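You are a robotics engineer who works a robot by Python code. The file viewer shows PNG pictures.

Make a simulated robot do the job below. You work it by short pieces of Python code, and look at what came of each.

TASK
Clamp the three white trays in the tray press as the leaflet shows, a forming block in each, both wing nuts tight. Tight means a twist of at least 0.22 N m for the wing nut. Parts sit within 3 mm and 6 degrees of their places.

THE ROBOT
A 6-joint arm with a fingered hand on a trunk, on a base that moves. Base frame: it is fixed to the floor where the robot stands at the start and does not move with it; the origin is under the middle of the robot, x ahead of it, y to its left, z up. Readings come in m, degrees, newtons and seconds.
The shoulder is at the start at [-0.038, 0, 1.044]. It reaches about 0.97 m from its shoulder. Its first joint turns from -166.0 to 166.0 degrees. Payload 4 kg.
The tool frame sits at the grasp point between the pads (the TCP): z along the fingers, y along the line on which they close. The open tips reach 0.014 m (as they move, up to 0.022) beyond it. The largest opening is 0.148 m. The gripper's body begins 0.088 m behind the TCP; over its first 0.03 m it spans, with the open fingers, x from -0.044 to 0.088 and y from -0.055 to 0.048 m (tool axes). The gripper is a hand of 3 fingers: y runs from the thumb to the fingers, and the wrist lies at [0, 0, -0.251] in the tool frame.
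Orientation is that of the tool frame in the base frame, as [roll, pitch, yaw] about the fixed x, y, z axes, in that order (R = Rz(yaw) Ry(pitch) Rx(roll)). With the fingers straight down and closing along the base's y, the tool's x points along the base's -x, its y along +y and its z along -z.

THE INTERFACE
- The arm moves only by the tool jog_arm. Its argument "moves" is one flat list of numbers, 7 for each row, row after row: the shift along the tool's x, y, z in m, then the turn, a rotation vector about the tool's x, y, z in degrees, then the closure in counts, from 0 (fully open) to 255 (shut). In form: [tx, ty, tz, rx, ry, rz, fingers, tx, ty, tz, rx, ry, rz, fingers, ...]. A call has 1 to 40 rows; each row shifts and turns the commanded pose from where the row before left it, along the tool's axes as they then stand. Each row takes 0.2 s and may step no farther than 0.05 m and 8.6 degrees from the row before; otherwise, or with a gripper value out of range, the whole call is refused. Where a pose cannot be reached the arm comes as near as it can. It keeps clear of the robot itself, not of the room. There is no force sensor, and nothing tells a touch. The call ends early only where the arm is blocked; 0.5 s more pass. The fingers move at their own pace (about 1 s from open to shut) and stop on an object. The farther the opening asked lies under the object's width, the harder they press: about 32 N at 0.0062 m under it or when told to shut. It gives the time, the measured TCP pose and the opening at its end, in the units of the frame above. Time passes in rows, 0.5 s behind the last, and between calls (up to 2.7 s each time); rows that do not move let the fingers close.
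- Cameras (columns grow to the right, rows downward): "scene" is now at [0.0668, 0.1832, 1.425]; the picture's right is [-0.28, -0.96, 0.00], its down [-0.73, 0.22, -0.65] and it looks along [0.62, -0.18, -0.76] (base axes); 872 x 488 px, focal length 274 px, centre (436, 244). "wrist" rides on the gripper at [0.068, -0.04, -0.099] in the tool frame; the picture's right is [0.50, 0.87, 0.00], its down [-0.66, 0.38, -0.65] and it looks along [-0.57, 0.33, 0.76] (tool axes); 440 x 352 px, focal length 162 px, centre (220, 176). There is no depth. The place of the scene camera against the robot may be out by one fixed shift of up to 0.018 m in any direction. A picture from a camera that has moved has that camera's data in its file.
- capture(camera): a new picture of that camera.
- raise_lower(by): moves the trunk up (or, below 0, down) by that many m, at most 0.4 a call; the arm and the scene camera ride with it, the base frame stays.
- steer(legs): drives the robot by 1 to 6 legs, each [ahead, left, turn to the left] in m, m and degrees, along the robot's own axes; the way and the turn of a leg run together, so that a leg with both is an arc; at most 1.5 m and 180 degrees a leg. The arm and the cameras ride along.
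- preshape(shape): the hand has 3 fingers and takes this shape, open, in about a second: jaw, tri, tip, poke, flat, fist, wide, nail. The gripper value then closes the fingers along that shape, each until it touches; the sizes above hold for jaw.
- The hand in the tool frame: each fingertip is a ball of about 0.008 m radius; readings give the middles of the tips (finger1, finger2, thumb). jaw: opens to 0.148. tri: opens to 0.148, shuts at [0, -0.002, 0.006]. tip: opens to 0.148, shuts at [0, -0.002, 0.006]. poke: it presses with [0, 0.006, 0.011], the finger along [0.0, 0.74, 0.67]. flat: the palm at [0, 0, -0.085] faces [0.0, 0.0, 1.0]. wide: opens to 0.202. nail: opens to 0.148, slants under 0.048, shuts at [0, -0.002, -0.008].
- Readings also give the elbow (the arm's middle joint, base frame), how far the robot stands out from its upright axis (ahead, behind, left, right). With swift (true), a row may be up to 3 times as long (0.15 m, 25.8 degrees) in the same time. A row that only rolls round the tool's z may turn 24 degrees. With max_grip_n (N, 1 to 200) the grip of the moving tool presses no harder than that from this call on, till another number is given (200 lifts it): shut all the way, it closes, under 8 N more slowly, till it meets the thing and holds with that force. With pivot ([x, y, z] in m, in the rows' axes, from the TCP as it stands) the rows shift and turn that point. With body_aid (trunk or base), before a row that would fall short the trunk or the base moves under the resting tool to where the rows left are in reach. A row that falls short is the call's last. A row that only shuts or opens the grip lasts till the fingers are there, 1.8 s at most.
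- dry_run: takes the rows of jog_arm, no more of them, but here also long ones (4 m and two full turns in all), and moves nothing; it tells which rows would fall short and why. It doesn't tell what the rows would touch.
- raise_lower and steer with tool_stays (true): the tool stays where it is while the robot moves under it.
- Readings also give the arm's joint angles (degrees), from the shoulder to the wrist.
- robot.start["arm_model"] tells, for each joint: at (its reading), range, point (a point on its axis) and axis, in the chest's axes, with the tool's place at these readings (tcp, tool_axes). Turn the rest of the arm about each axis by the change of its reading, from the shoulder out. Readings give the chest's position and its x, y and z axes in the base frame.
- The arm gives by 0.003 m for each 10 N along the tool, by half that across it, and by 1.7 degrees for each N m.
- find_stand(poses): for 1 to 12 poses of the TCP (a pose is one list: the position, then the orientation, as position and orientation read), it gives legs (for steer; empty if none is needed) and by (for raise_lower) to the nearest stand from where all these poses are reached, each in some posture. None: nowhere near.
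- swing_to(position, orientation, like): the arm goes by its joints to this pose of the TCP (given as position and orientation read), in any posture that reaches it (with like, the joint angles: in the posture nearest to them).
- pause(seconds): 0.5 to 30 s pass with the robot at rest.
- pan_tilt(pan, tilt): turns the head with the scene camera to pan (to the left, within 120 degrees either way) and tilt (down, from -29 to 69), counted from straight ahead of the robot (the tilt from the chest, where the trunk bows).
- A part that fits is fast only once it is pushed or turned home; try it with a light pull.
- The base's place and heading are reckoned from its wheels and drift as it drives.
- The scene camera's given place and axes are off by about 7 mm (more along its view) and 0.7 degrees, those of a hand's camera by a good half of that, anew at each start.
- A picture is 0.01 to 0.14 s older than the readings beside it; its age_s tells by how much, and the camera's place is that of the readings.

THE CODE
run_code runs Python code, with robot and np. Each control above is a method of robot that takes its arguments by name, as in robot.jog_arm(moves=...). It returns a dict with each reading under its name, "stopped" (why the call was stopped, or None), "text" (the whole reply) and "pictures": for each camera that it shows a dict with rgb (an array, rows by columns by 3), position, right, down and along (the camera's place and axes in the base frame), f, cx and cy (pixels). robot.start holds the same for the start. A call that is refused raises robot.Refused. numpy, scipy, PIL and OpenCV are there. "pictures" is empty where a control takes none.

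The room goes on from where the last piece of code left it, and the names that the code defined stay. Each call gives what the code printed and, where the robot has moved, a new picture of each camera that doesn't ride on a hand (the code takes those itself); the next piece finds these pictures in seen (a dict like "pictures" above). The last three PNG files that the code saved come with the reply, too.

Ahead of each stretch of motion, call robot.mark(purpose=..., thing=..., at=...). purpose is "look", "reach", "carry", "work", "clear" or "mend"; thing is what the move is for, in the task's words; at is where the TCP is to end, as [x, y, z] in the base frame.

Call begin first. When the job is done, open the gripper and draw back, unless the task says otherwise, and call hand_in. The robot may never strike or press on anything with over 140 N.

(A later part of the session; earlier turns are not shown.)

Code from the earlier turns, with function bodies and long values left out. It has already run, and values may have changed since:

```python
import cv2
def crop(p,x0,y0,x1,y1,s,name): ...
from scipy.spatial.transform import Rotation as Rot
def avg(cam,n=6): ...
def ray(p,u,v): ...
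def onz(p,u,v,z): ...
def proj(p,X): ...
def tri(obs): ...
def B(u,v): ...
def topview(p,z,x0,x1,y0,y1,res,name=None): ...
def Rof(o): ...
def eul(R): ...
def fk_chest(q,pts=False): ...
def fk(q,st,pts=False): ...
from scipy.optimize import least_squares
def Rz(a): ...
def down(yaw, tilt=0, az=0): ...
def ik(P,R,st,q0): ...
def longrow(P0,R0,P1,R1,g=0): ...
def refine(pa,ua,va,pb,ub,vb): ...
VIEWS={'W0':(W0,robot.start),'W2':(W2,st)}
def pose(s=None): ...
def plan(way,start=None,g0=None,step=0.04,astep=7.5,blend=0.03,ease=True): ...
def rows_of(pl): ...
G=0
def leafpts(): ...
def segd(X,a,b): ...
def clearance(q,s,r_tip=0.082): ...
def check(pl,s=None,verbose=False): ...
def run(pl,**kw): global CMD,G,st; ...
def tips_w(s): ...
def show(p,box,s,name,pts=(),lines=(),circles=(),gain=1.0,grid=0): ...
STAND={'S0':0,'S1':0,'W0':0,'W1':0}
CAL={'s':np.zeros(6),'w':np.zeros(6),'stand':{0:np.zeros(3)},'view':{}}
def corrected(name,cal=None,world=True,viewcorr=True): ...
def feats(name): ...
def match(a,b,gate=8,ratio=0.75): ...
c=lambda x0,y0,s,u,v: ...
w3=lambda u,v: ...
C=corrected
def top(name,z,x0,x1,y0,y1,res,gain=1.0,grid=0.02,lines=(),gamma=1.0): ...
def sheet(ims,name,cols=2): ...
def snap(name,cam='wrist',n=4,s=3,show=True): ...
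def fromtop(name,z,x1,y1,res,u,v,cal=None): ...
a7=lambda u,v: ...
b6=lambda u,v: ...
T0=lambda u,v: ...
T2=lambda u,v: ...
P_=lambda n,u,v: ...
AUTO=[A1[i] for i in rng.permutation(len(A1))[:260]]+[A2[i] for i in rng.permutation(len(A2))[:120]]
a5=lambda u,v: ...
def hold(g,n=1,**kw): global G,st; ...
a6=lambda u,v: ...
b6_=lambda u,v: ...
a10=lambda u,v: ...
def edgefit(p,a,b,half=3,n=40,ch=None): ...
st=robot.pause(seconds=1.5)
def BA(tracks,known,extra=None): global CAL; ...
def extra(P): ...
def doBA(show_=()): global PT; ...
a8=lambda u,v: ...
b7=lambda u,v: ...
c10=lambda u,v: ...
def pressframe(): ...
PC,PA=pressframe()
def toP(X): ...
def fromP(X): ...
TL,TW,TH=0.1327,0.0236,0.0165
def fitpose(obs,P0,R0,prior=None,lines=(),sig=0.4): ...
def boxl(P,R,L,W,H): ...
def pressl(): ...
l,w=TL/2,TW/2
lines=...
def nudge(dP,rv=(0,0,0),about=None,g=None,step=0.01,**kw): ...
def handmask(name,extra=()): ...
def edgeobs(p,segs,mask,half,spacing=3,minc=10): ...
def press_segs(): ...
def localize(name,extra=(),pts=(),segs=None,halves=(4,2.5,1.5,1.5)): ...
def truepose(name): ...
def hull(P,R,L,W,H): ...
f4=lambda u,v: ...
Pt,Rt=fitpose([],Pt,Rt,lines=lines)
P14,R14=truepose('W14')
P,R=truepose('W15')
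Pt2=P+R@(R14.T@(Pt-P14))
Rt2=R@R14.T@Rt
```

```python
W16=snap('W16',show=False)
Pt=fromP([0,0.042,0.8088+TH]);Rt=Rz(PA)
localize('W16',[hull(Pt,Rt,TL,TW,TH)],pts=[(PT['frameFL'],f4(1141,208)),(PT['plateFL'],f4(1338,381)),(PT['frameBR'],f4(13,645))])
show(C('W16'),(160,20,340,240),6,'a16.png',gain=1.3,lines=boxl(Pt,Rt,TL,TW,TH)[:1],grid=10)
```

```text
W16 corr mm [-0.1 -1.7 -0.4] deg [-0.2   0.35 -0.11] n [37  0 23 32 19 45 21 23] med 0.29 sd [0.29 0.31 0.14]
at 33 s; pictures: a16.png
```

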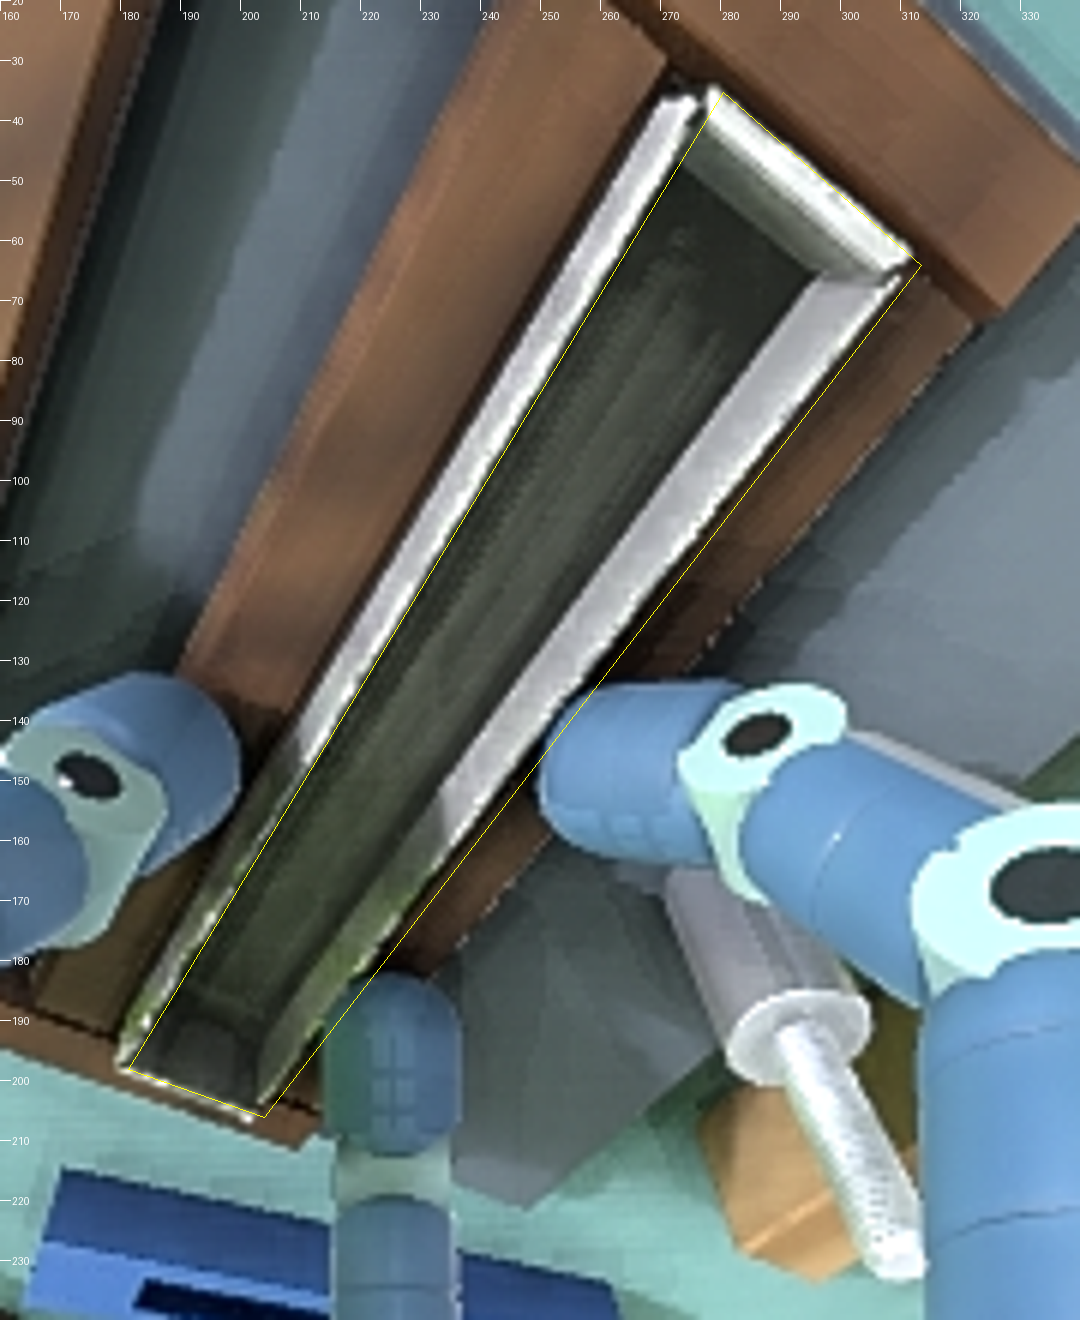

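```python
p3=C('W3');p2=C('W2')
t12=lambda u,v:c(190,120,12,u,v)
print('tray3',[onz(p3,*t12(*uv),0.8155) for uv in [(520,262),(618,295),(455,688),(385,668)]])
print('blk2',[onz(p3,*w3(*uv),0.83) for uv in [(874,119),(898,129),(806,317),(783,307)]], onz(p3,*w3(866,119),0.80))
w8=lambda u,v:c(40,20,8,u,v)
print('blk3',[onz(p2,*w8(*uv),0.83) for uv in [(170,180),(265,230),(270,680),(192,645)]])
print('nut2',onz(p2,*w8(562,322),0.811),onz(p3,*w3(451,553),0.811))
print('insert',onz(p2,*w8(565,530),0.81))
print('wall',PT['tabBL'],onz(p3,*w3(1000,3),0.7986),onz(p3,*w3(632,710),0.7986))
LEAF=[np.array([PT['L1BL'],PT['L1TL'],PT['L1TR'],PT['L1BL']+PT['L1TR']-PT['L1TL']]),np.array([PT['L2BL'],PT['L2TL'],PT['L2TR'],PT['L2BR']])];LP=leafpts();print(LEAF)
Jq=lambda n:fk(VIEWS[n][1]['joint angles'],VIEWS[n][1],True)[2]
ims=[]
for n,box,s in (('S3',(440,0,640,150),4),('S7',(340,150,540,350),3),('S4',(300,110,480,260),4),('S0',(620,0,872,200),3)):
    J=Jq(n);ims.append(show(corrected(n,None,False,False),box,s,None,circles=[(J[5],0.04),(J[5]*.5+J[4]*.5,0.04),(J[4],0.05),(J[6],0.03)],lines=[J[3:]]))
sheet(ims,'arm.png')
```

```text
tray3 [array([ 0.8866, -0.0547,  0.8155]), array([ 0.9139, -0.0577,  0.8155]), array([ 0.9104, -0.1974,  0.8155]), array([ 0.8878, -0.1948,  0.8155])]
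blk2 [array([0.9284, 0.2022, 0.83  ]), array([0.947 , 0.2016, 0.83  ]), array([0.9398, 0.0728, 0.83  ]), array([0.9176, 0.0755, 0.83  ])] [0.9329 0.2029 0.8   ]
blk3 [array([ 0.6451, -0.3857,  0.83  ]), array([ 0.6448, -0.3654,  0.83  ]), array([ 0.7711, -0.3662,  0.83  ]), array([ 0.771 , -0.3866,  0.83  ])]
nut2 [ 0.6351 -0.3062  0.811 ] [ 0.6354 -0.306   0.811 ]
insert [ 0.6908 -0.3001  0.81  ]
wall [1.0005 0.5417 0.7986] [0.9879 0.276  0.7986] [ 0.9432 -0.6549  0.7986]
[array([[ 0.6233,  0.166 ,  0.8032],
       [ 0.7717,  0.1765,  1.0652],
       [ 0.8016, -0.2417,  1.0628],
       [ 0.6532, -0.2523,  0.8008]]), array([[ 0.4012,  0.0414,  0.8069],
       [ 0.5513,  0.034 ,  1.0655],
       [ 0.5334, -0.3844,  1.0629],
       [ 0.38  , -0.3736,  0.8094]])]
at 33 s; pictures: arm.png
```

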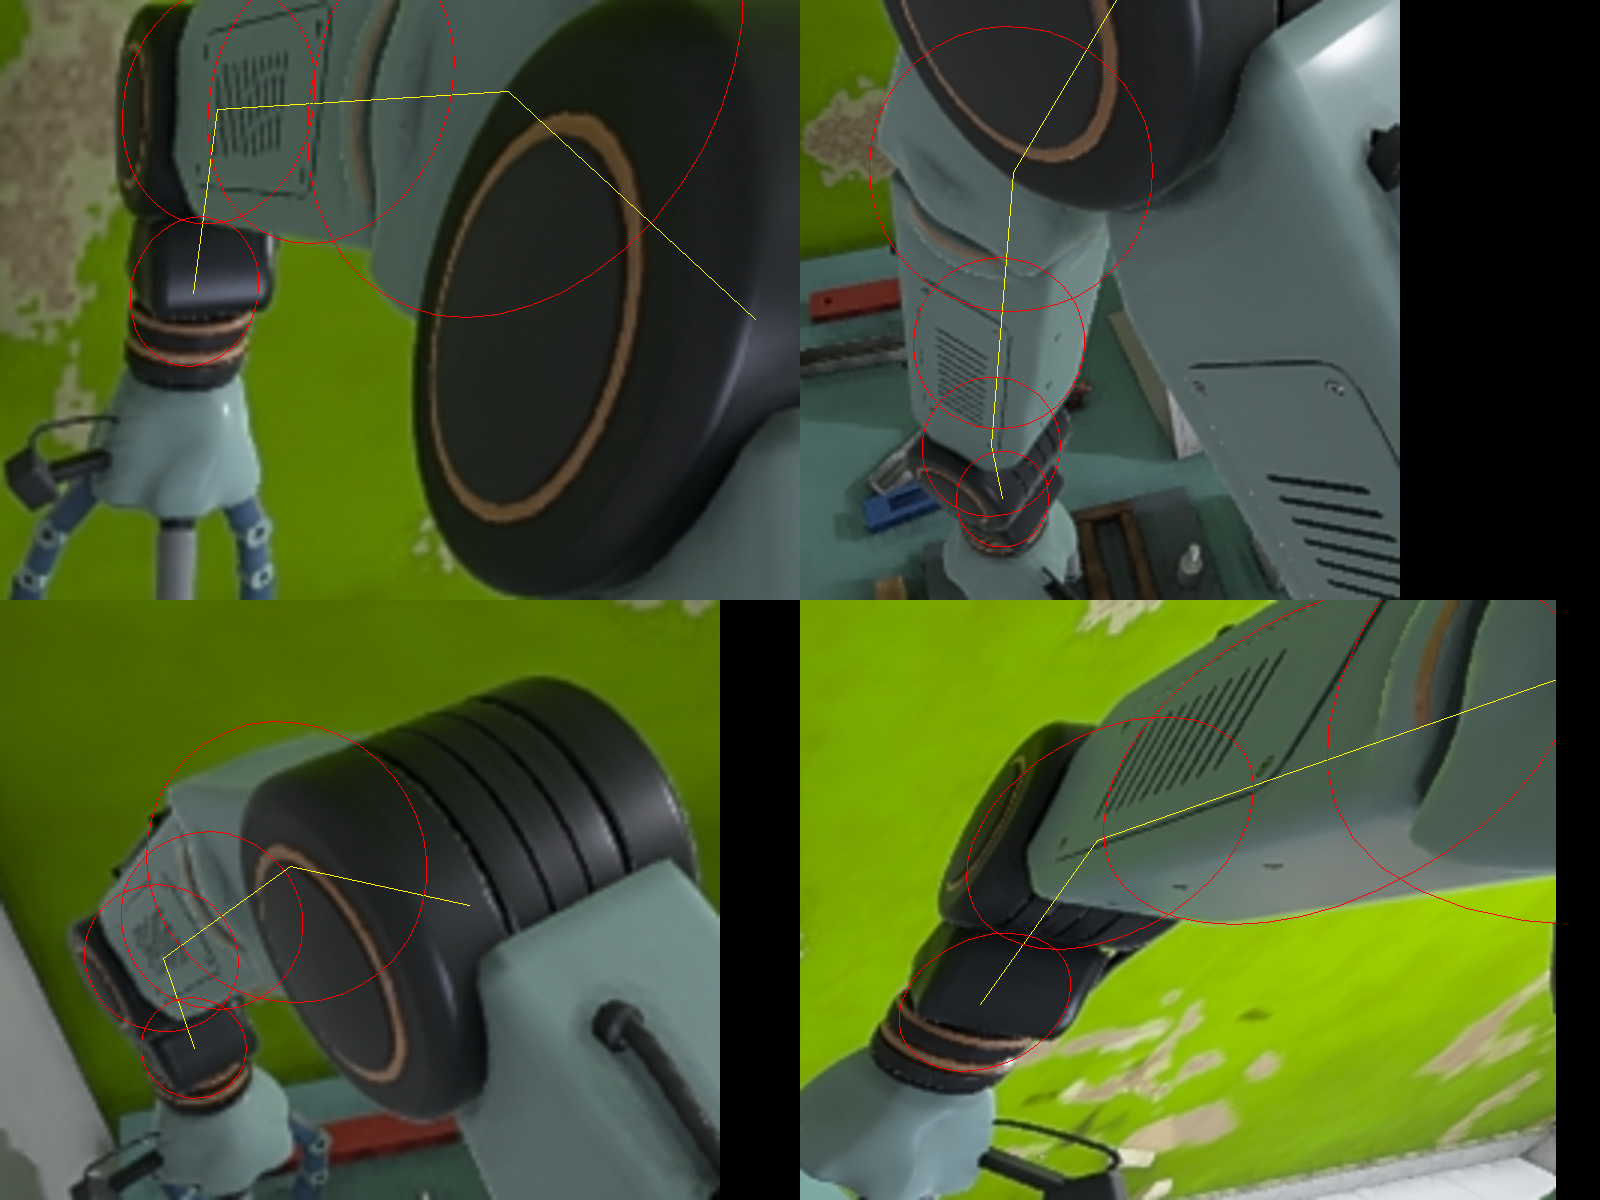

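```python
def clearance(q,s,r_tip=0.082,full=False):
    p,R,J=fk(q,s,True);T=lambda v:p+R@np.array(v)
    caps={'upper':(J[2],J[3],0.08),'fore0':(J[4],J[4]*.62+J[5]*.38,0.055),'fore':(J[4],J[5],0.041),'wristj':(J[5],J[5]+1e-4,0.052),'wrist':(J[5],T([0,0,-0.15]),0.042),'palm':(T([0,0,-0.112]),T([0,0,-0.105]),0.052),'cam':(T([0.03,-0.02,-0.125]),T([0.075,-0.044,-0.108]),0.024)}
    rk=0.040+0.36*r_tip
    for n,d in zip(('f1','f2','th'),([.866,.5],[-.866,.5],[0,-1])):
        caps[n]=(T([d[0]*.04,d[1]*.04,-.09]),T([d[0]*rk,d[1]*rk,-0.036]),0.014);caps[n+'t']=(T([d[0]*r_tip,d[1]*r_tip,0.006]),T([d[0]*rk,d[1]*rk,-0.036]),0.013)
    c={k:segd(LP,a,b)-r for k,(a,b,r) in caps.items()}
    k=min(c,key=c.get)
    wall=min(min((1.0005+(x[1]-0.5417)*0.048-x[0])-r for x in (a,b)) for a,b,r in caps.values())
    return (k,round(float(c[k]),3))+((round(float(wall),3),) if full else ())
def shifted(dx,dy,s=None):
    s=dict(s or st);s['chest position']=list(np.array(s['chest position'])+[dx,dy,0]);return s
tg={'tray3':([0.906,-0.126,0.815],down(89)),'tray3r':([0.893,-0.126,0.815],down(-91)),'tray3r_t':([0.893,-0.126,0.815],down(-91,5,180)),'blk3':([0.708,-0.369,0.828],down(180)),'nut2':([0.635,-0.306,0.815],down(90)),'blk2':([0.927,0.138,0.828],down(-92)),'blk2t':([0.927,0.138,0.828],down(-92,8,0)),'bar':([0.90,0.377,0.815],down(-93)),'pockR':([0.513,0.265,0.83],down(177)),'blk1':([0.51,0.466,0.828],down(177))}
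for dx,dy in [(0,0),(0.02,0),(0,-0.1),(0,-0.2),(0.015,-0.2),(0.0,-0.3),(0.015,-0.3)]:
    s=shifted(dx,dy);print('stand',dx,dy)
    for k,(P,R) in tg.items():
        az=np.degrees(np.arctan2(P[1]-0.17-dy,P[0]-0.22-dx));q7=(eul(R)[2]-90-az+180)%360-180
        q,e=ik(np.array(P),R,s,[-az,50,0,70,0,50,-q7]);print('  ',k,q.round(0),round(e*100,1),clearance(q,s,0.037,True))
```

```text
stand 0 0
   tray3 [ 23.  89.   0.  12.   2.  69. -23.] 11.7 ('upper', -0.03, 0.025)
   tray3r [ 24.  89.   0.  12.   2.  72. 157.] 7.2 ('upper', -0.03, 0.013)
   tray3r_t [ 23.  89.   0.  12.  -0.  72. 158.] 14.6 ('upper', -0.029, 0.015)
   blk3 [  48.   89.    0.   12.    3.   75. -138.] 3.6 ('fore0', 0.013, 0.192)
   nut2 [ 49.  64.   0.  68.   4.  46. -51.] 0.0 ('f1t', 0.006, 0.273)
   blk2 [  4.  77.   0.  35.   4.  64. 172.] 9.8 ('fore0', 0.022, -0.018)
   blk2t [  4.  68.   0.  53.   6.  46. 172.] 6.9 ('fore', 0.034, -0.007)
   bar [ -17.   82.    0.   26.   -1.   68. -160.] 0.0 ('fore0', 0.113, 0.025)
   pockR [ -17.   37.    0.  140. -115.    1.   45.] 0.0 ('tht', 0.117, 0.414)
   blk1 [-45.  43.   0. 121. -11.  14. -31.] 0.0 ('th', 0.265, 0.427)
stand 0.02 0
   tray3 [ 24.  89.   0.  12.   2.  73. -23.] 4.8 ('upper', -0.026, 0.017)
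   tray3r [ 24.  89.   0.  12.   2.  75. 156.] 0.4 ('upper', -0.026, 0.006)
   tray3r_t [ 24.  89.   0.  12.  -0.  76. 158.] 7.8 ('upper', -0.025, 0.006)
   blk3 [  49.   83.    0.   23.    3.   71. -140.] 0.0 ('upper', 0.029, 0.19)
   nut2 [ 50.  62.   0.  72.   4.  43. -53.] 0.0 ('f1t', 0.006, 0.273)
   blk2 [  4.  71.   0.  47.   5.  58. 172.] 8.9 ('fore0', 0.038, -0.018)
   blk2t [  4.  65.   0.  61.   6.  42. 172.] 6.1 ('fore', 0.041, -0.007)
   bar [ -17.   75.    0.   42.   -1.   60. -159.] 0.0 ('fore0', 0.123, 0.025)
   pockR [-19.  37.   0. 143.  20.  -4. -89.] 0.0 ('tht', 0.117, 0.404)
   blk1 [-47.  42.   0. 123. -14.  13. -27.] 0.0 ('th', 0.265, 0.427)
stand 0 -0.1
   tray3 [ 16.  84.   0.  21.   1.  71. -15.] 0.0 ('fore0', -0.002, 0.01)
   tray3r [ 16.  78.   0.  35.   1.  63. 164.] 0.0 ('fore', 0.008, 0.005)
   tray3r_t [ 16.  89.   0.  12.  -0.  79. 165.] 2.3 ('upper', -0.026, -0.001)
   blk3 [  42.   66.    0.   59.    3.   51. -134.] 0.0 ('palm', 0.071, 0.19)
   nut2 [ 42.  55.   0.  88.   5.  34. -46.] 0.0 ('f1t', 0.006, 0.273)
   blk2 [  -5.   79.    0.   29.   -1.   68. -172.] 0.6 ('fore0', 0.016, -0.014)
   blk2t [  -6.   69.    0.   51.   -2.   48. -171.] 0.0 ('fore', 0.035, -0.008)
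   bar [ -24.   89.    0.   12.   -2.   70. -153.] 11.1 ('fore0', 0.081, 0.032)
   pockR [-33.  39.   0. 132. -21.   6. -33.] 0.0 ('tht', 0.117, 0.414)
   blk1 [-53.  48.   0. 105.  -8.  25. -27.] 0.0 ('upper', 0.263, 0.427)
stand 0 -0.2
   tray3 [ 8. 75.  0. 41.  1. 60. -7.] 0.0 ('fore', 0.018, 0.01)
   tray3r [  8.  71.   0.  48.   1.  56. 172.] 0.7 ('fore', 0.017, 0.005)
   tray3r_t [  8.  78.   0.  35.   0.  68. 172.] 1.7 ('fore0', 0.012, -0.005)
   blk3 [  35.   57.    0.   80.    3.   40. -127.] 0.0 ('palm', 0.071, 0.19)
   nut2 [ 33.  49.   0. 103.   5.  25. -38.] 0.0 ('f1t', 0.006, 0.273)
   blk2 [ -13.   87.    0.   12.   -1.   75. -165.] 3.2 ('upper', -0.017, -0.011)
   blk2t [ -14.   73.    0.   42.   -4.   53. -162.] 0.0 ('fore', 0.027, -0.008)
   bar [ -30.   89.    0.   12.   -2.   60. -146.] 28.9 ('upper', 0.048, 0.044)
   pockR [-44.  42.   0. 120. -11.  15. -32.] 0.0 ('tht', 0.117, 0.414)
   blk1 [-59.  56.   0.  85.  -6.  37. -23.] 0.0 ('upper', 0.238, 0.427)
stand 0.015 -0.2
   tray3 [ 8. 71.  0. 49.  1. 56. -7.] 0.0 ('fore', 0.025, 0.01)
   tray3r [  8.  68.   0.  55.   1.  53. 172.] 0.3 ('fore', 0.022, 0.005)
   tray3r_t [  8.  73.   0.  45.   0.  63. 172.] 1.4 ('fore0', 0.023, -0.005)
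   blk3 [  35.   56.    0.   83.    4.   38. -128.] 0.0 ('palm', 0.071, 0.19)
   nut2 [ 34.  49.   0. 105.   6.  23. -39.] 0.0 ('f1t', 0.006, 0.273)
   blk2 [ -13.   80.    0.   27.   -1.   69. -164.] 0.0 ('fore0', 0.014, -0.015)
   blk2t [ -14.   70.    0.   50.   -4.   49. -162.] 0.0 ('fore', 0.034, -0.008)
   bar [ -31.   89.    0.   12.   -2.   63. -145.] 23.8 ('upper', 0.046, 0.04)
   pockR [-46.  42.   0. 122. -13.  13. -29.] 0.0 ('tht', 0.117, 0.414)
   blk1 [-60.  55.   0.  87.  -6.  36. -22.] 0.0 ('upper', 0.23, 0.427)
stand 0.0 -0.3
   tray3 [-0. 73.  0. 45. -0. 58.  1.] 0.0 ('fore', 0.021, 0.01)
   tray3r [  -1.   69.    0.   53.   -4.   53. -172.] 7.8 ('fore', 0.018, 0.009)
   tray3r_t [  -1.   75.    0.   42.   -4.   64. -172.] 9.0 ('fore0', 0.019, 0.003)
   blk3 [  26.   51.    0.   93.    3.   32. -119.] 0.0 ('palm', 0.071, 0.19)
   nut2 [ 23.  46.   0. 113.   5.  18. -27.] 0.0 ('f1t', 0.006, 0.273)
   blk2 [ -20.   88.    0.   12.   -1.   69. -157.] 14.2 ('upper', -0.022, -0.004)
   blk2t [ -21.   88.    0.   12.   -5.   68. -155.] 2.2 ('upper', -0.023, -0.006)
   bar [ -36.   91.    0.   12.   -3.   47. -140.] 51.9 ('upper', -0.003, 0.059)
   pockR [-53.  48.   0. 105.  -8.  25. -27.] 0.0 ('tht', 0.117, 0.414)
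   blk1 [-63.  68.   0.  57.  -5.  53. -21.] 0.0 ('upper', 0.201, 0.427)
stand 0.015 -0.3
   tray3 [-0. 69.  0. 53. -0. 54.  1.] 0.0 ('fore', 0.027, 0.01)
   tray3r [  -1.   67.    0.   59.   -4.   50. -172.] 7.4 ('fore', 0.023, 0.009)
   tray3r_t [  -1.   71.    0.   49.   -4.   60. -172.] 8.6 ('fore', 0.028, 0.002)
   blk3 [  27.   50.    0.   96.    4.   30. -120.] 0.0 ('palm', 0.071, 0.19)
   nut2 [ 24.  45.   0. 115.   6.  16. -29.] 0.0 ('f1t', 0.006, 0.273)
   blk2 [ -21.   88.    0.   12.   -2.   72. -157.] 8.9 ('upper', -0.019, -0.007)
   blk2t [ -22.   80.    0.   29.   -5.   60. -154.] 0.0 ('fore0', 0.013, -0.008)
   bar [ -37.   91.    0.   12.   -3.   50. -139.] 46.7 ('upper', -0.004, 0.055)
   pockR [-54.  47.   0. 107.  -8.  24. -25.] 0.0 ('tht', 0.117, 0.414)
   blk1 [-65.  67.   0.  60.  -5.  51. -19.] 0.0 ('upper', 0.197, 0.427)
at 33 s; pictures: none, as the robot has not moved
```

```python
b5=[onz(C('W5'),*a5(*uv),0.8155) for uv in [(1222,254),(576,928),(487,893)]];print(b5)
Xw=[]
for t in AUTO:
    X=tri([(C(v),*uv) for v,uv in t.items()])[0]
    if X[0]>0.93 and X[2]>0.85 and len({STAND[v] for v in t})>1:Xw.append(X[0]-(1.0005+(X[1]-0.5417)*0.048))
print('wall behind the table edge',np.round(np.sort(Xw),3))
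P,R=pose()
pl=plan([(P+[0,-0.001,0.03],R,178),([0.56,0.345,0.90],down(172),170),([0.80,0.43,0.90],down(92),155),([0.843,0.442,0.86],down(85.3),155)],step=0.04,blend=0.025)
check(pl)
robot.mark(purpose='reach',thing='second white tray',at=[0.843,0.442,0.815])
run(pl);W17=snap('W17')
sheet([top('W17',0.8155,0.78,0.92,0.34,0.56,0.00018,gain=1.5,grid=0.01)],'b.png')
```

```text
[array([0.8317, 0.5226, 0.8155]), array([0.8441, 0.3883, 0.8155]), array([0.8213, 0.3894, 0.8155])]
wall behind the table edge [-0.022  0.02   0.024  0.025  0.025  0.026  0.026  0.027  0.027  0.027
  0.027  0.028  0.028  0.028  0.028  0.028  0.028  0.028  0.029  0.029
  0.029  0.03   0.031  0.052]
rows 16 ik err 0.0 leaflet clearance ('th', 0.161, array([0.593, 0.357, 0.9  ])) q end [-23.  67.   0.  51.  -2.  59.  29.]
t 36.5 pos [0.8446 0.4435 0.8571] ori [-179.3, -0.3, 85.4] err mm [ 1.6  1.5 -2.9] deg [0.36 0.67 0.1 ] open 0.0561 tips [[0.0316, 0.0174, 0.0066], [-0.0313, 0.018, 0.0066], [-0.0012, -0.0371, 0.0061]] q [-23.3, 67.7, 0.0, 49.5, -1.2, 59.6, 28.6]
at 36 s; pictures: scene, W17.png, b.png
```

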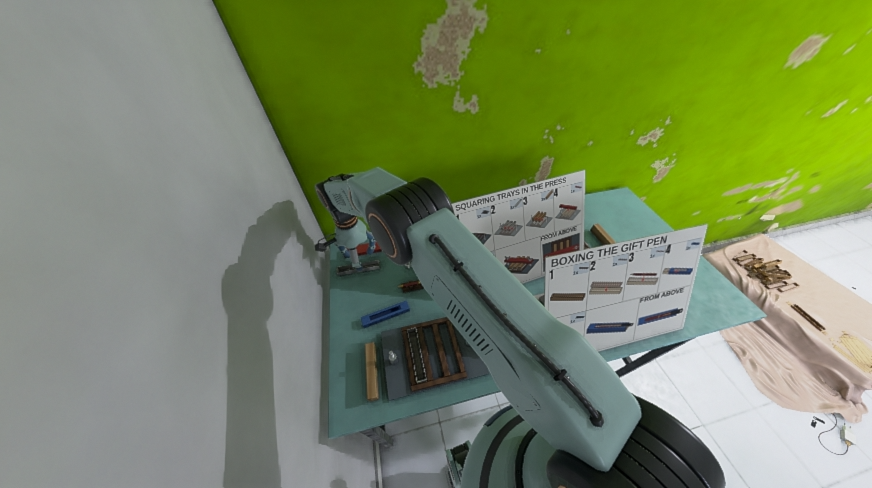

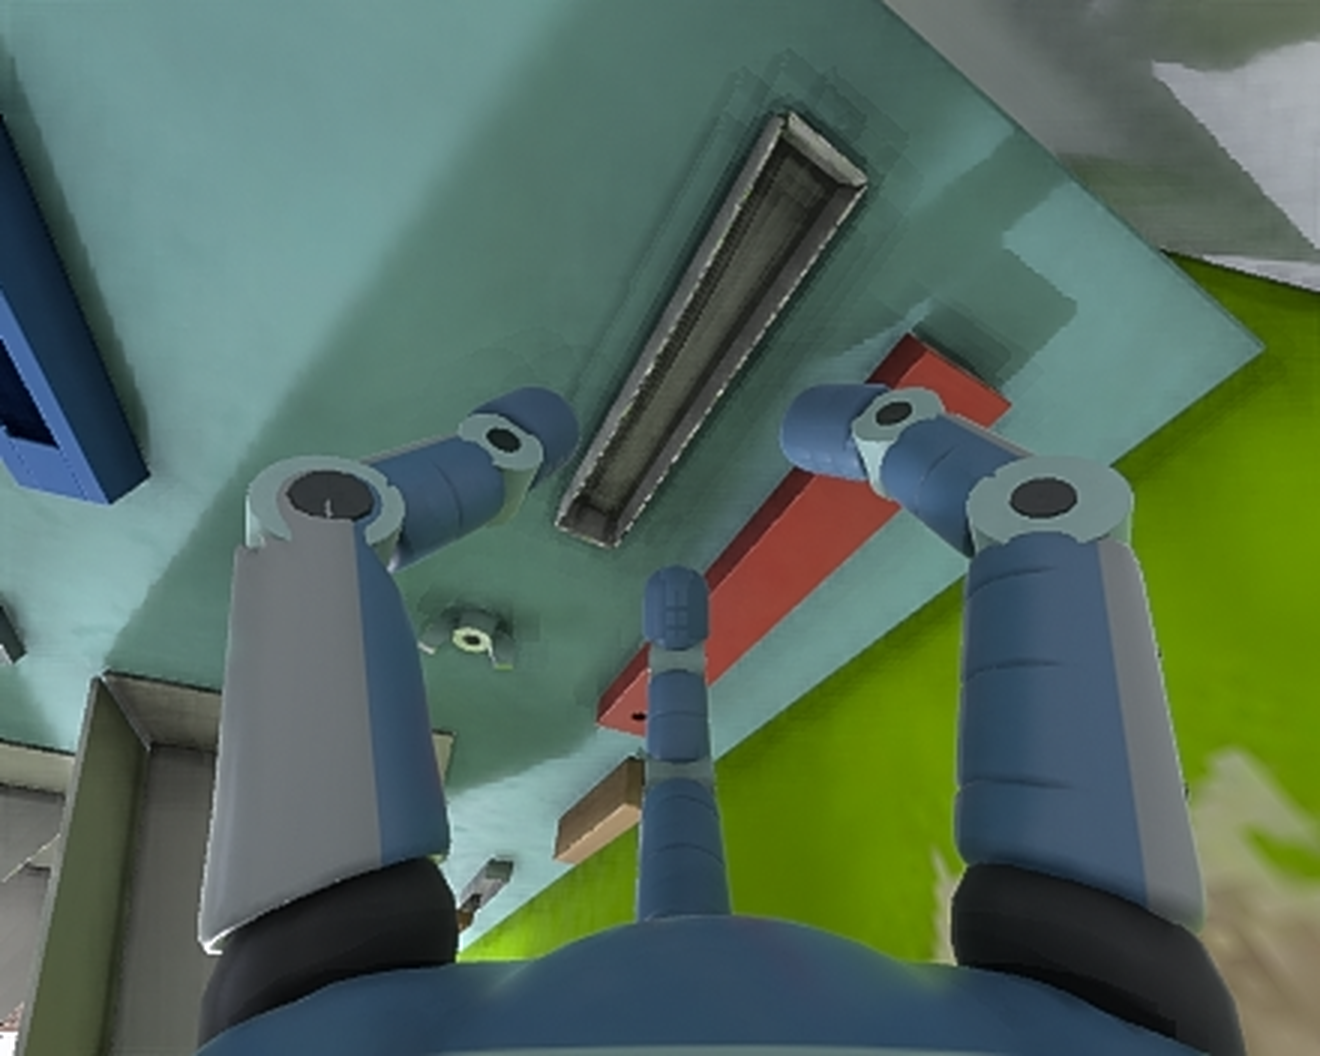

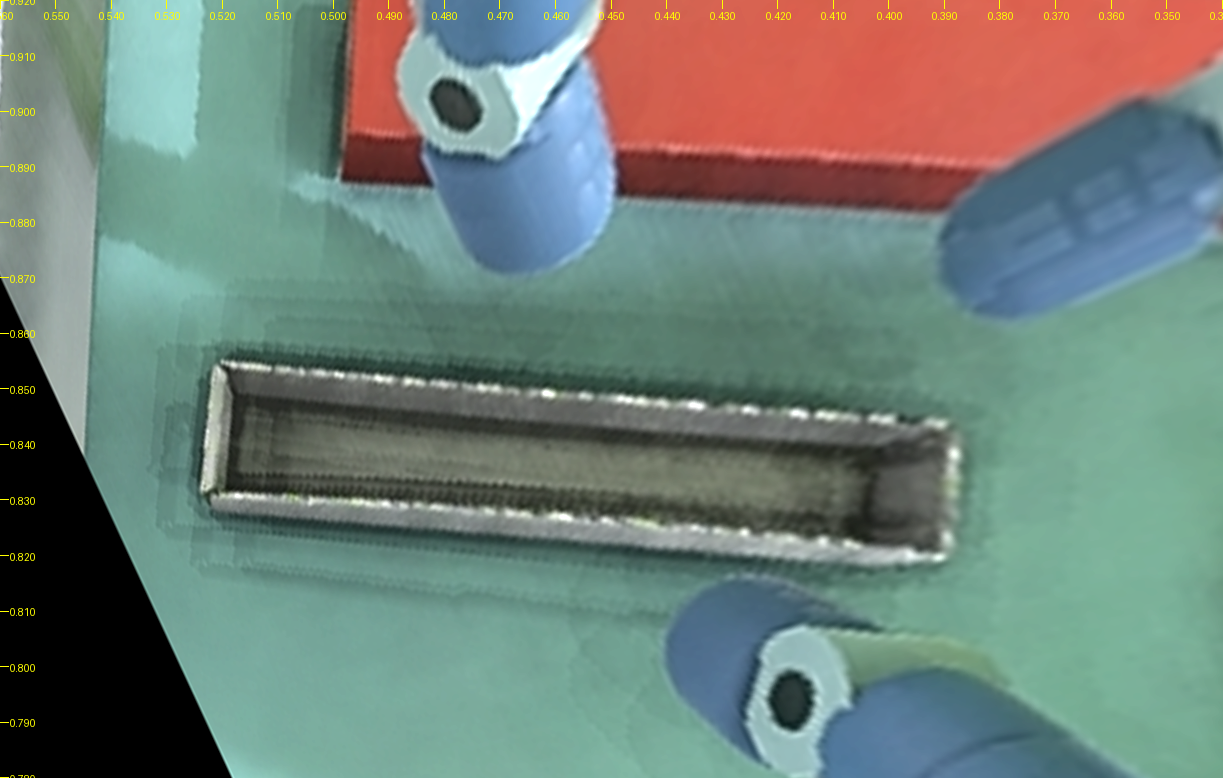

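```python
pl=plan([([0.8434,0.4418,0.84],down(85.3),160),([0.8434,0.4418,0.8153],down(85.3),160)],step=0.02,blend=0.01)
run(pl)
hold(200,5,max_grip_n=8);W18=snap('W18',show=False)
sheet([show(C(n),(150,10,340,230),5,None,circles=[(t,0.008) for t in tips_w(VIEWS[n][1])],gain=1.4,grid=10) for n in ('W18',)],'grip3.png',cols=2)
```

```text
t 37.6 pos [0.8432 0.4433 0.8168] ori [179.8, 0.0, 85.4] err mm [-0.2  1.5  1.5] deg [-0.02 -0.2   0.1 ] open 0.0542 tips [[0.031, 0.0177, 0.0065], [-0.0293, 0.0181, 0.0059], [-0.0005, -0.0366, 0.0057]] q [-23.3, 71.2, 0.0, 49.3, -1.9, 55.6, 29.1]
t 39.9 stopped None pos [0.843, 0.4433, 0.8168] [179.8, 0.0, 85.4] open 0.0328 tips [[0.0199, 0.0119, 0.0054], [-0.0177, 0.0114, 0.0049], [0.0001, -0.0243, 0.0059]]
at 40 s; pictures: scene, grip3.png
```

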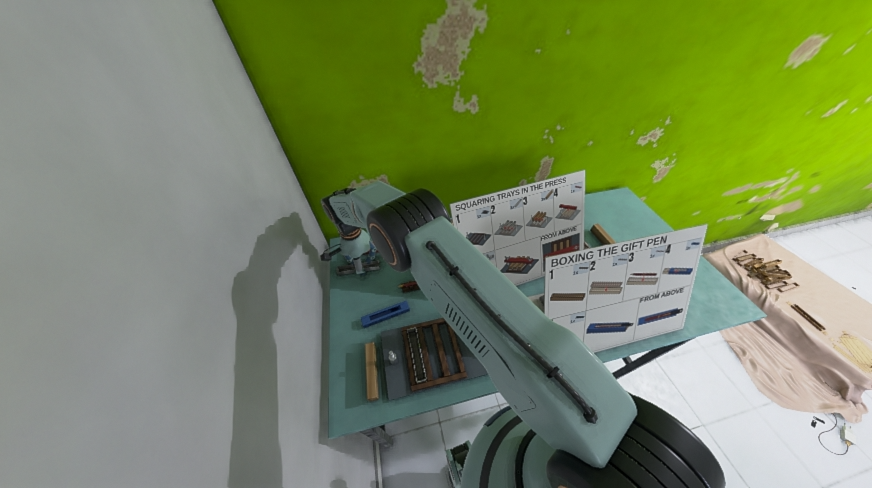

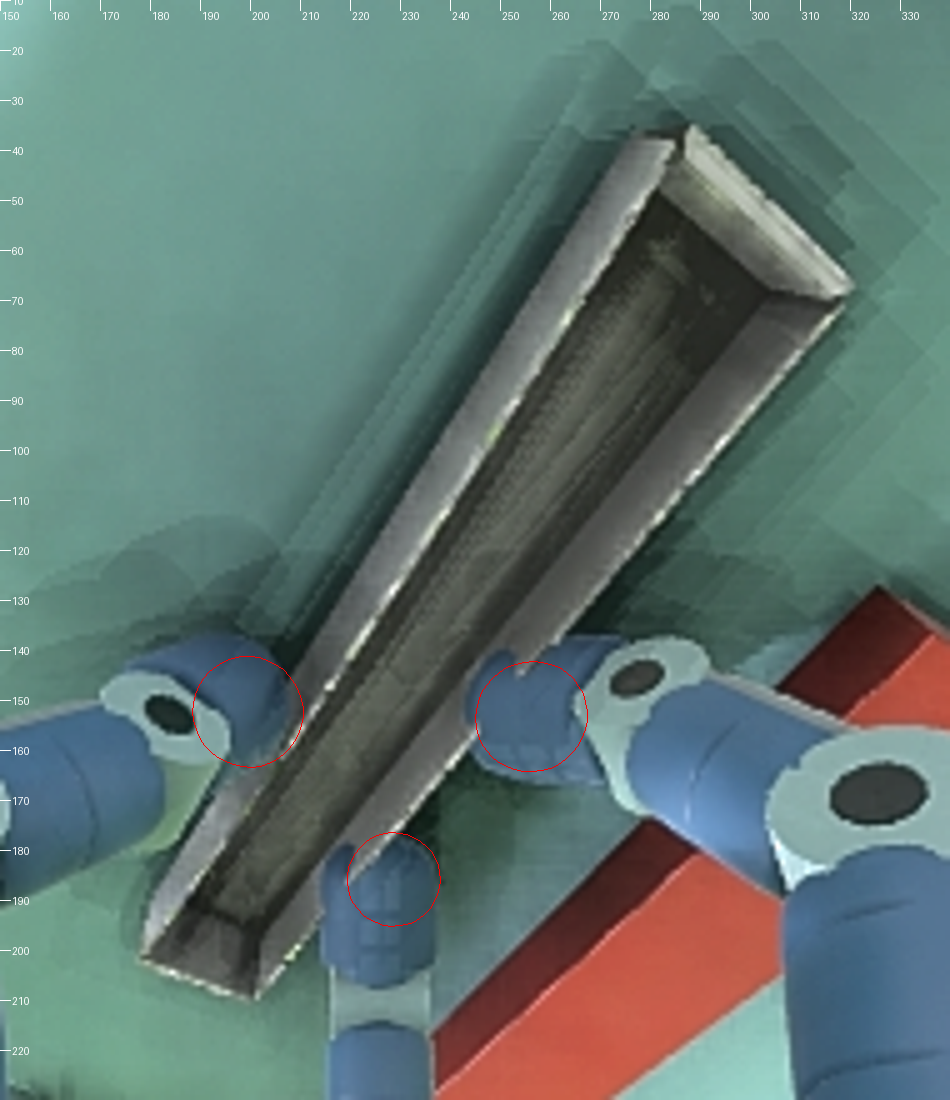

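```python
st=robot.jog_arm(moves=[0,0,0,0,0,0,180, 0,0,0.0013,0,0,0,180, 0,0,0.0012,0,0,0,180, 0,0,0,0,0,0,180, 0,0,0,0,0,0,200]+[0,0,0,0,0,0,200]*3);G=200
print(st['clock'],st['position'],st['orientation'],st['opening'],st['fingertips'])
W18=snap('W18',show=False)
sheet([show(C(n),(150,10,340,230),5,None,circles=[(t,0.008) for t in tips_w(VIEWS[n][1])],gain=1.4,grid=10) for n in ('W18',)],'grip4.png',cols=2)
```

```text
42.6 [0.8403, 0.4431, 0.8139] [179.9, -0.1, 85.4] 0.0325 [[0.0154, 0.0114, 0.0042], [-0.0138, 0.0112, 0.0041], [0.0001, -0.0239, 0.0043]]
at 43 s; pictures: scene, grip4.png
```

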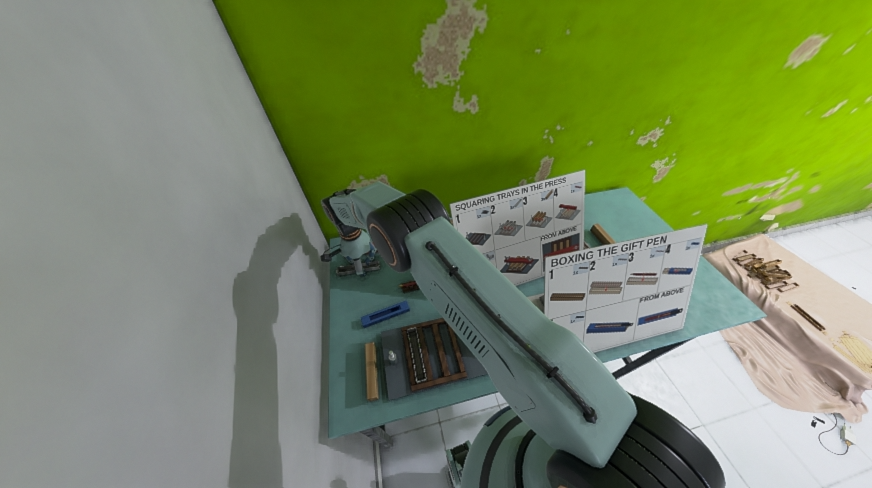

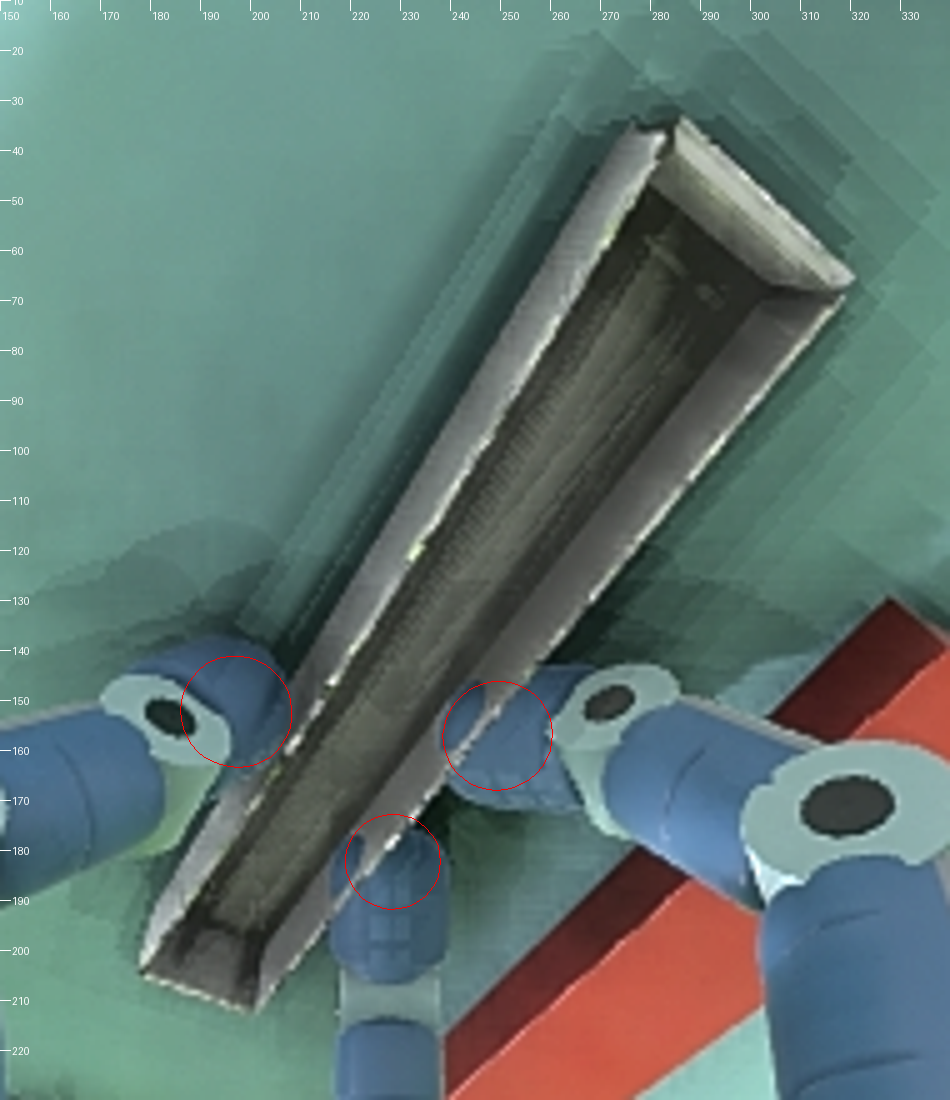

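```python
P,R=pose();YP=180+PA
pl=plan([(P+[0,0,0.04],R,200),([0.78,0.40,0.868],down(105),200),([0.65,0.32,0.865],down(168),200),(fromP([0.05,0.0055,0.858]),down(YP),200),(fromP([0.0125,0.0055,0.852]),down(YP),200),(fromP([0.0125,0.0055,0.843]),down(YP),200)],step=0.03,astep=7,blend=0.015)
qs=check(pl);print(qs[-4:].round(0))
robot.mark(purpose='carry',thing='second white tray',at=list(fromP([0.0125,0.0055,0.831])))
run(pl);W19=snap('W19',show=False)
Pt=fromP([0,0,0.845]);Rt=Rz(PA)
H1=hull(fromP([0,0.0412,0.8253]),Rz(PA),TL,TW,TH)
localize('W19',[hull(Pt,Rt,TL,TW,TH),H1])
show(C('W19'),(0,0,440,240),4,'a19.png',lines=pressl()[3:],gain=1.3,grid=10)
```

```text
rows 19 ik err 0.0 leaflet clearance ('th', 0.096, array([0.638, 0.318, 0.864])) q end [-23.  36.   0. 135. -16.   6. -48.]
[[-20.  35.   0. 127.  -6.  14. -60.]
 [-22.  34.   0. 132.  -9.  10. -57.]
 [-23.  34.   0. 135. -13.   7. -51.]
 [-23.  36.   0. 135. -16.   6. -48.]]
t 46.8 pos [0.5288 0.3064 0.8429] ori [-179.8, 0.3, 177.3] err mm [ 1.3  0.5 -0.1] deg [-0.21 -0.29  0.17] open 0.0305 tips [[0.018, 0.0124, 0.0047], [-0.0186, 0.0123, 0.0065], [-0.0002, -0.0236, 0.006]] q [-23.5, 35.6, 0.0, 135.3, -18.6, 5.7, -45.2]
W19 corr mm [ 0.2 -1.1 -1.8] deg [-0.1   0.03  0.09] n [47 29 23 27 34 43  1 27] med 0.2 sd [0.3  0.24 0.19]
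at 47 s; pictures: scene, a19.png
```

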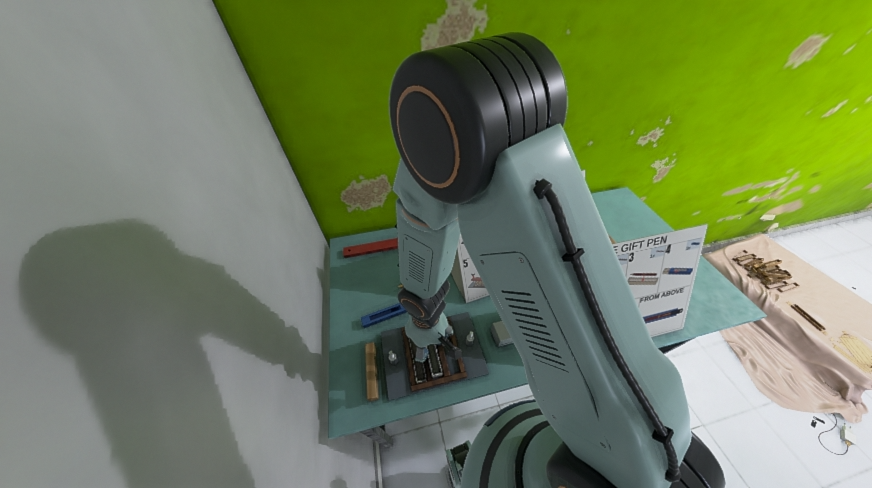

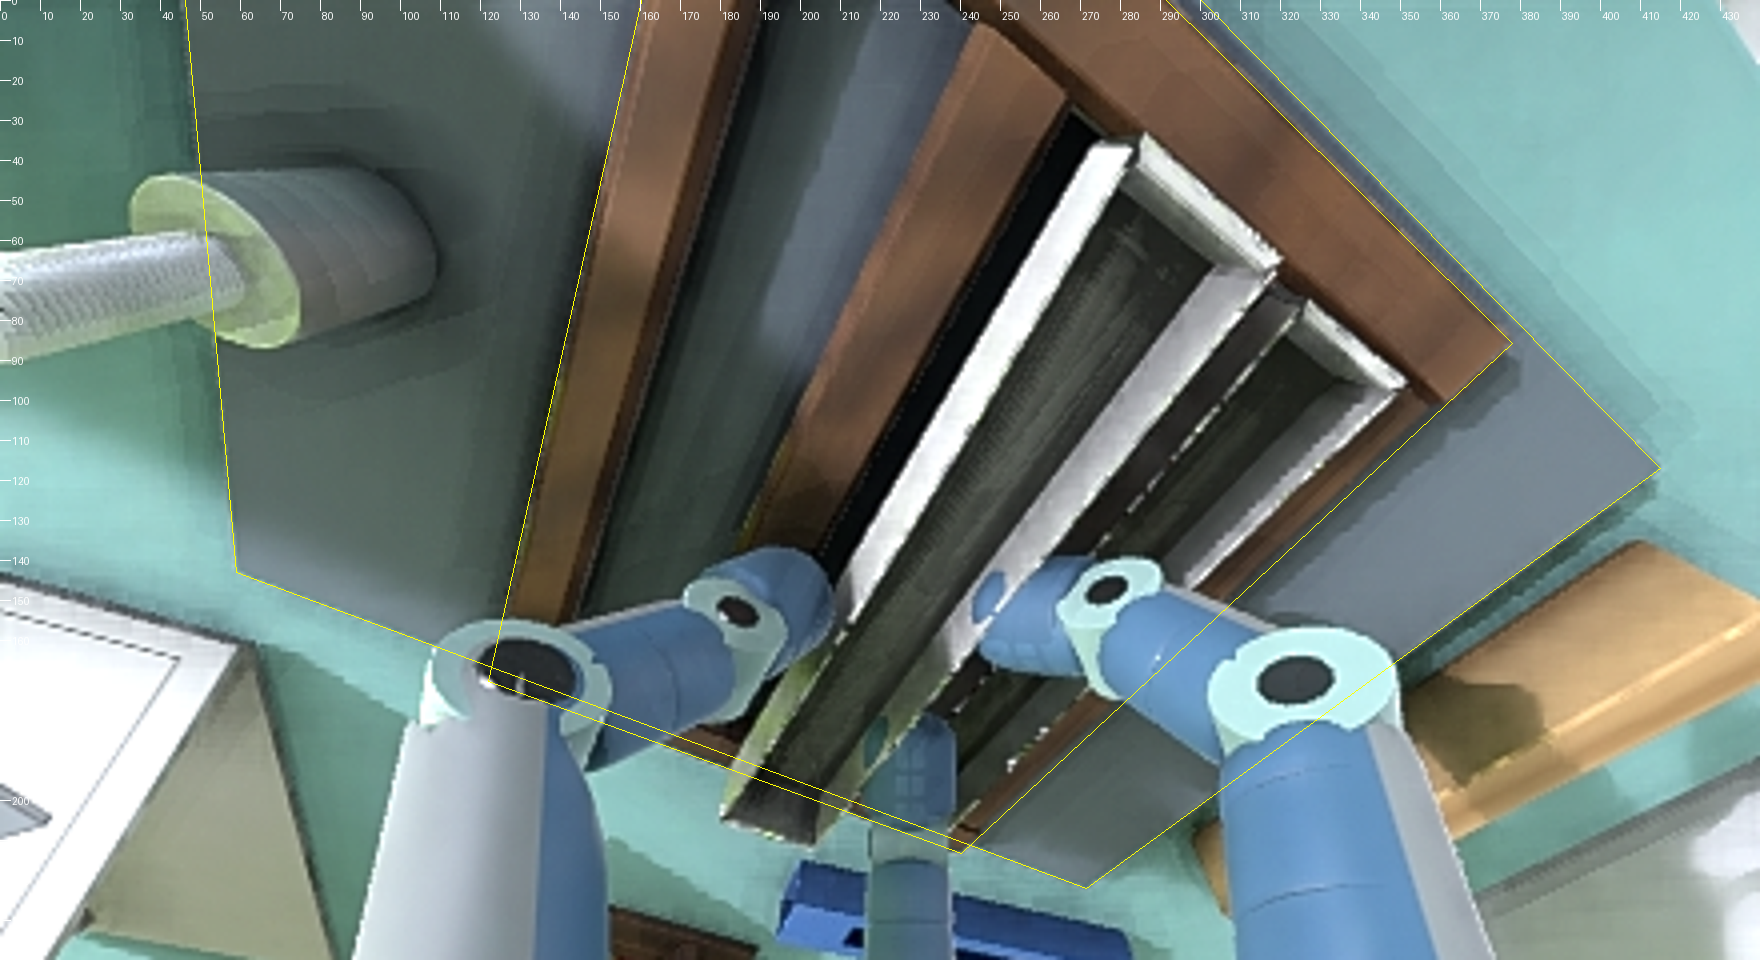

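```python
g4=lambda u,v:c(0,0,4,u,v)
def traylines(v,far,near,bot,e0,e1):
    L=[]
    for uv in far:L.append((v,(-l,w,0),(l,w,0),uv))
    for uv in near:L.append((v,(-l,-w+.0008,0),(l,-w+.0008,0),uv))
    for uv in bot:L.append((v,(-l,-w,-TH),(l,-w,-TH),uv))
    for uv in e0:L.append((v,(-l,-w,0),(-l,w,0),uv))
    for uv in e1:L.append((v,(l,-w,0),(l,w,0),uv))
    return L
def refine_lines(L,half=1.5):
    # slide each hand-picked point to the strongest edge across its line
    out=[]
    for i,(v,a,b,uv) in enumerate(L):
        same=[x[3] for x in L if x[:3]==(v,a,b)];t=np.array(same[-1])-same[0];t/=np.linalg.norm(t);nn=np.array([-t[1],t[0]])
        o=np.arange(-half-.5,half+.51,0.1);pts=(np.array(uv)+o[:,None,None]*nn+np.arange(-2,2.1)[None,:,None]*t-0.5).astype(np.float32)
        g=cv2.remap(VIEWS[v][0]['rgb'].astype(np.float32),pts[...,0],pts[...,1],cv2.INTER_CUBIC).mean(1);d=np.linalg.norm(g[10:]-g[:-10],axis=1);k=np.argmax(d)
        out.append((v,a,b,tuple(np.array(uv)+(o[5+k] if 0<k<len(d)-1 else 0)*nn)))
    return out
L=traylines('W19',[g4(1258,297),g4(1150,418),g4(1050,535),g4(850,788)],[g4(1122,165),g4(1000,368),g4(880,572),g4(745,790)],[g4(1080,167),g4(980,336),g4(860,540)],[g4(1165,151),g4(1262,242)],[g4(738,824),g4(800,845)])
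L=refine_lines(L,1.2)
P,R=truepose('W19')
Pt,Rt=fitpose([],fromP([0,0,0.844]),Rz(PA),lines=L,prior=lambda Pq,Rq:[((R.T@(Pq-P))[1]+0.0053)/0.0007])
print('tray in press',toP(Pt),eul(Rz(-PA)@Rt),'in tool',R.T@(Pt-P))
show(C('W19'),(160,20,340,240),6,'a19.png',gain=1.3,lines=boxl(Pt,Rt,TL,TW,TH),grid=10)
```

```text
fit rms 2.37 sd mm [0.16 0.17 0.37] deg [0.59 0.41 0.19]
tray in press [0.0009 0.0018 0.8425] [-1.1368 -0.9097  0.3385] in tool [ 0.013  -0.0031 -0.0015]
at 47 s; pictures: a19.png
```

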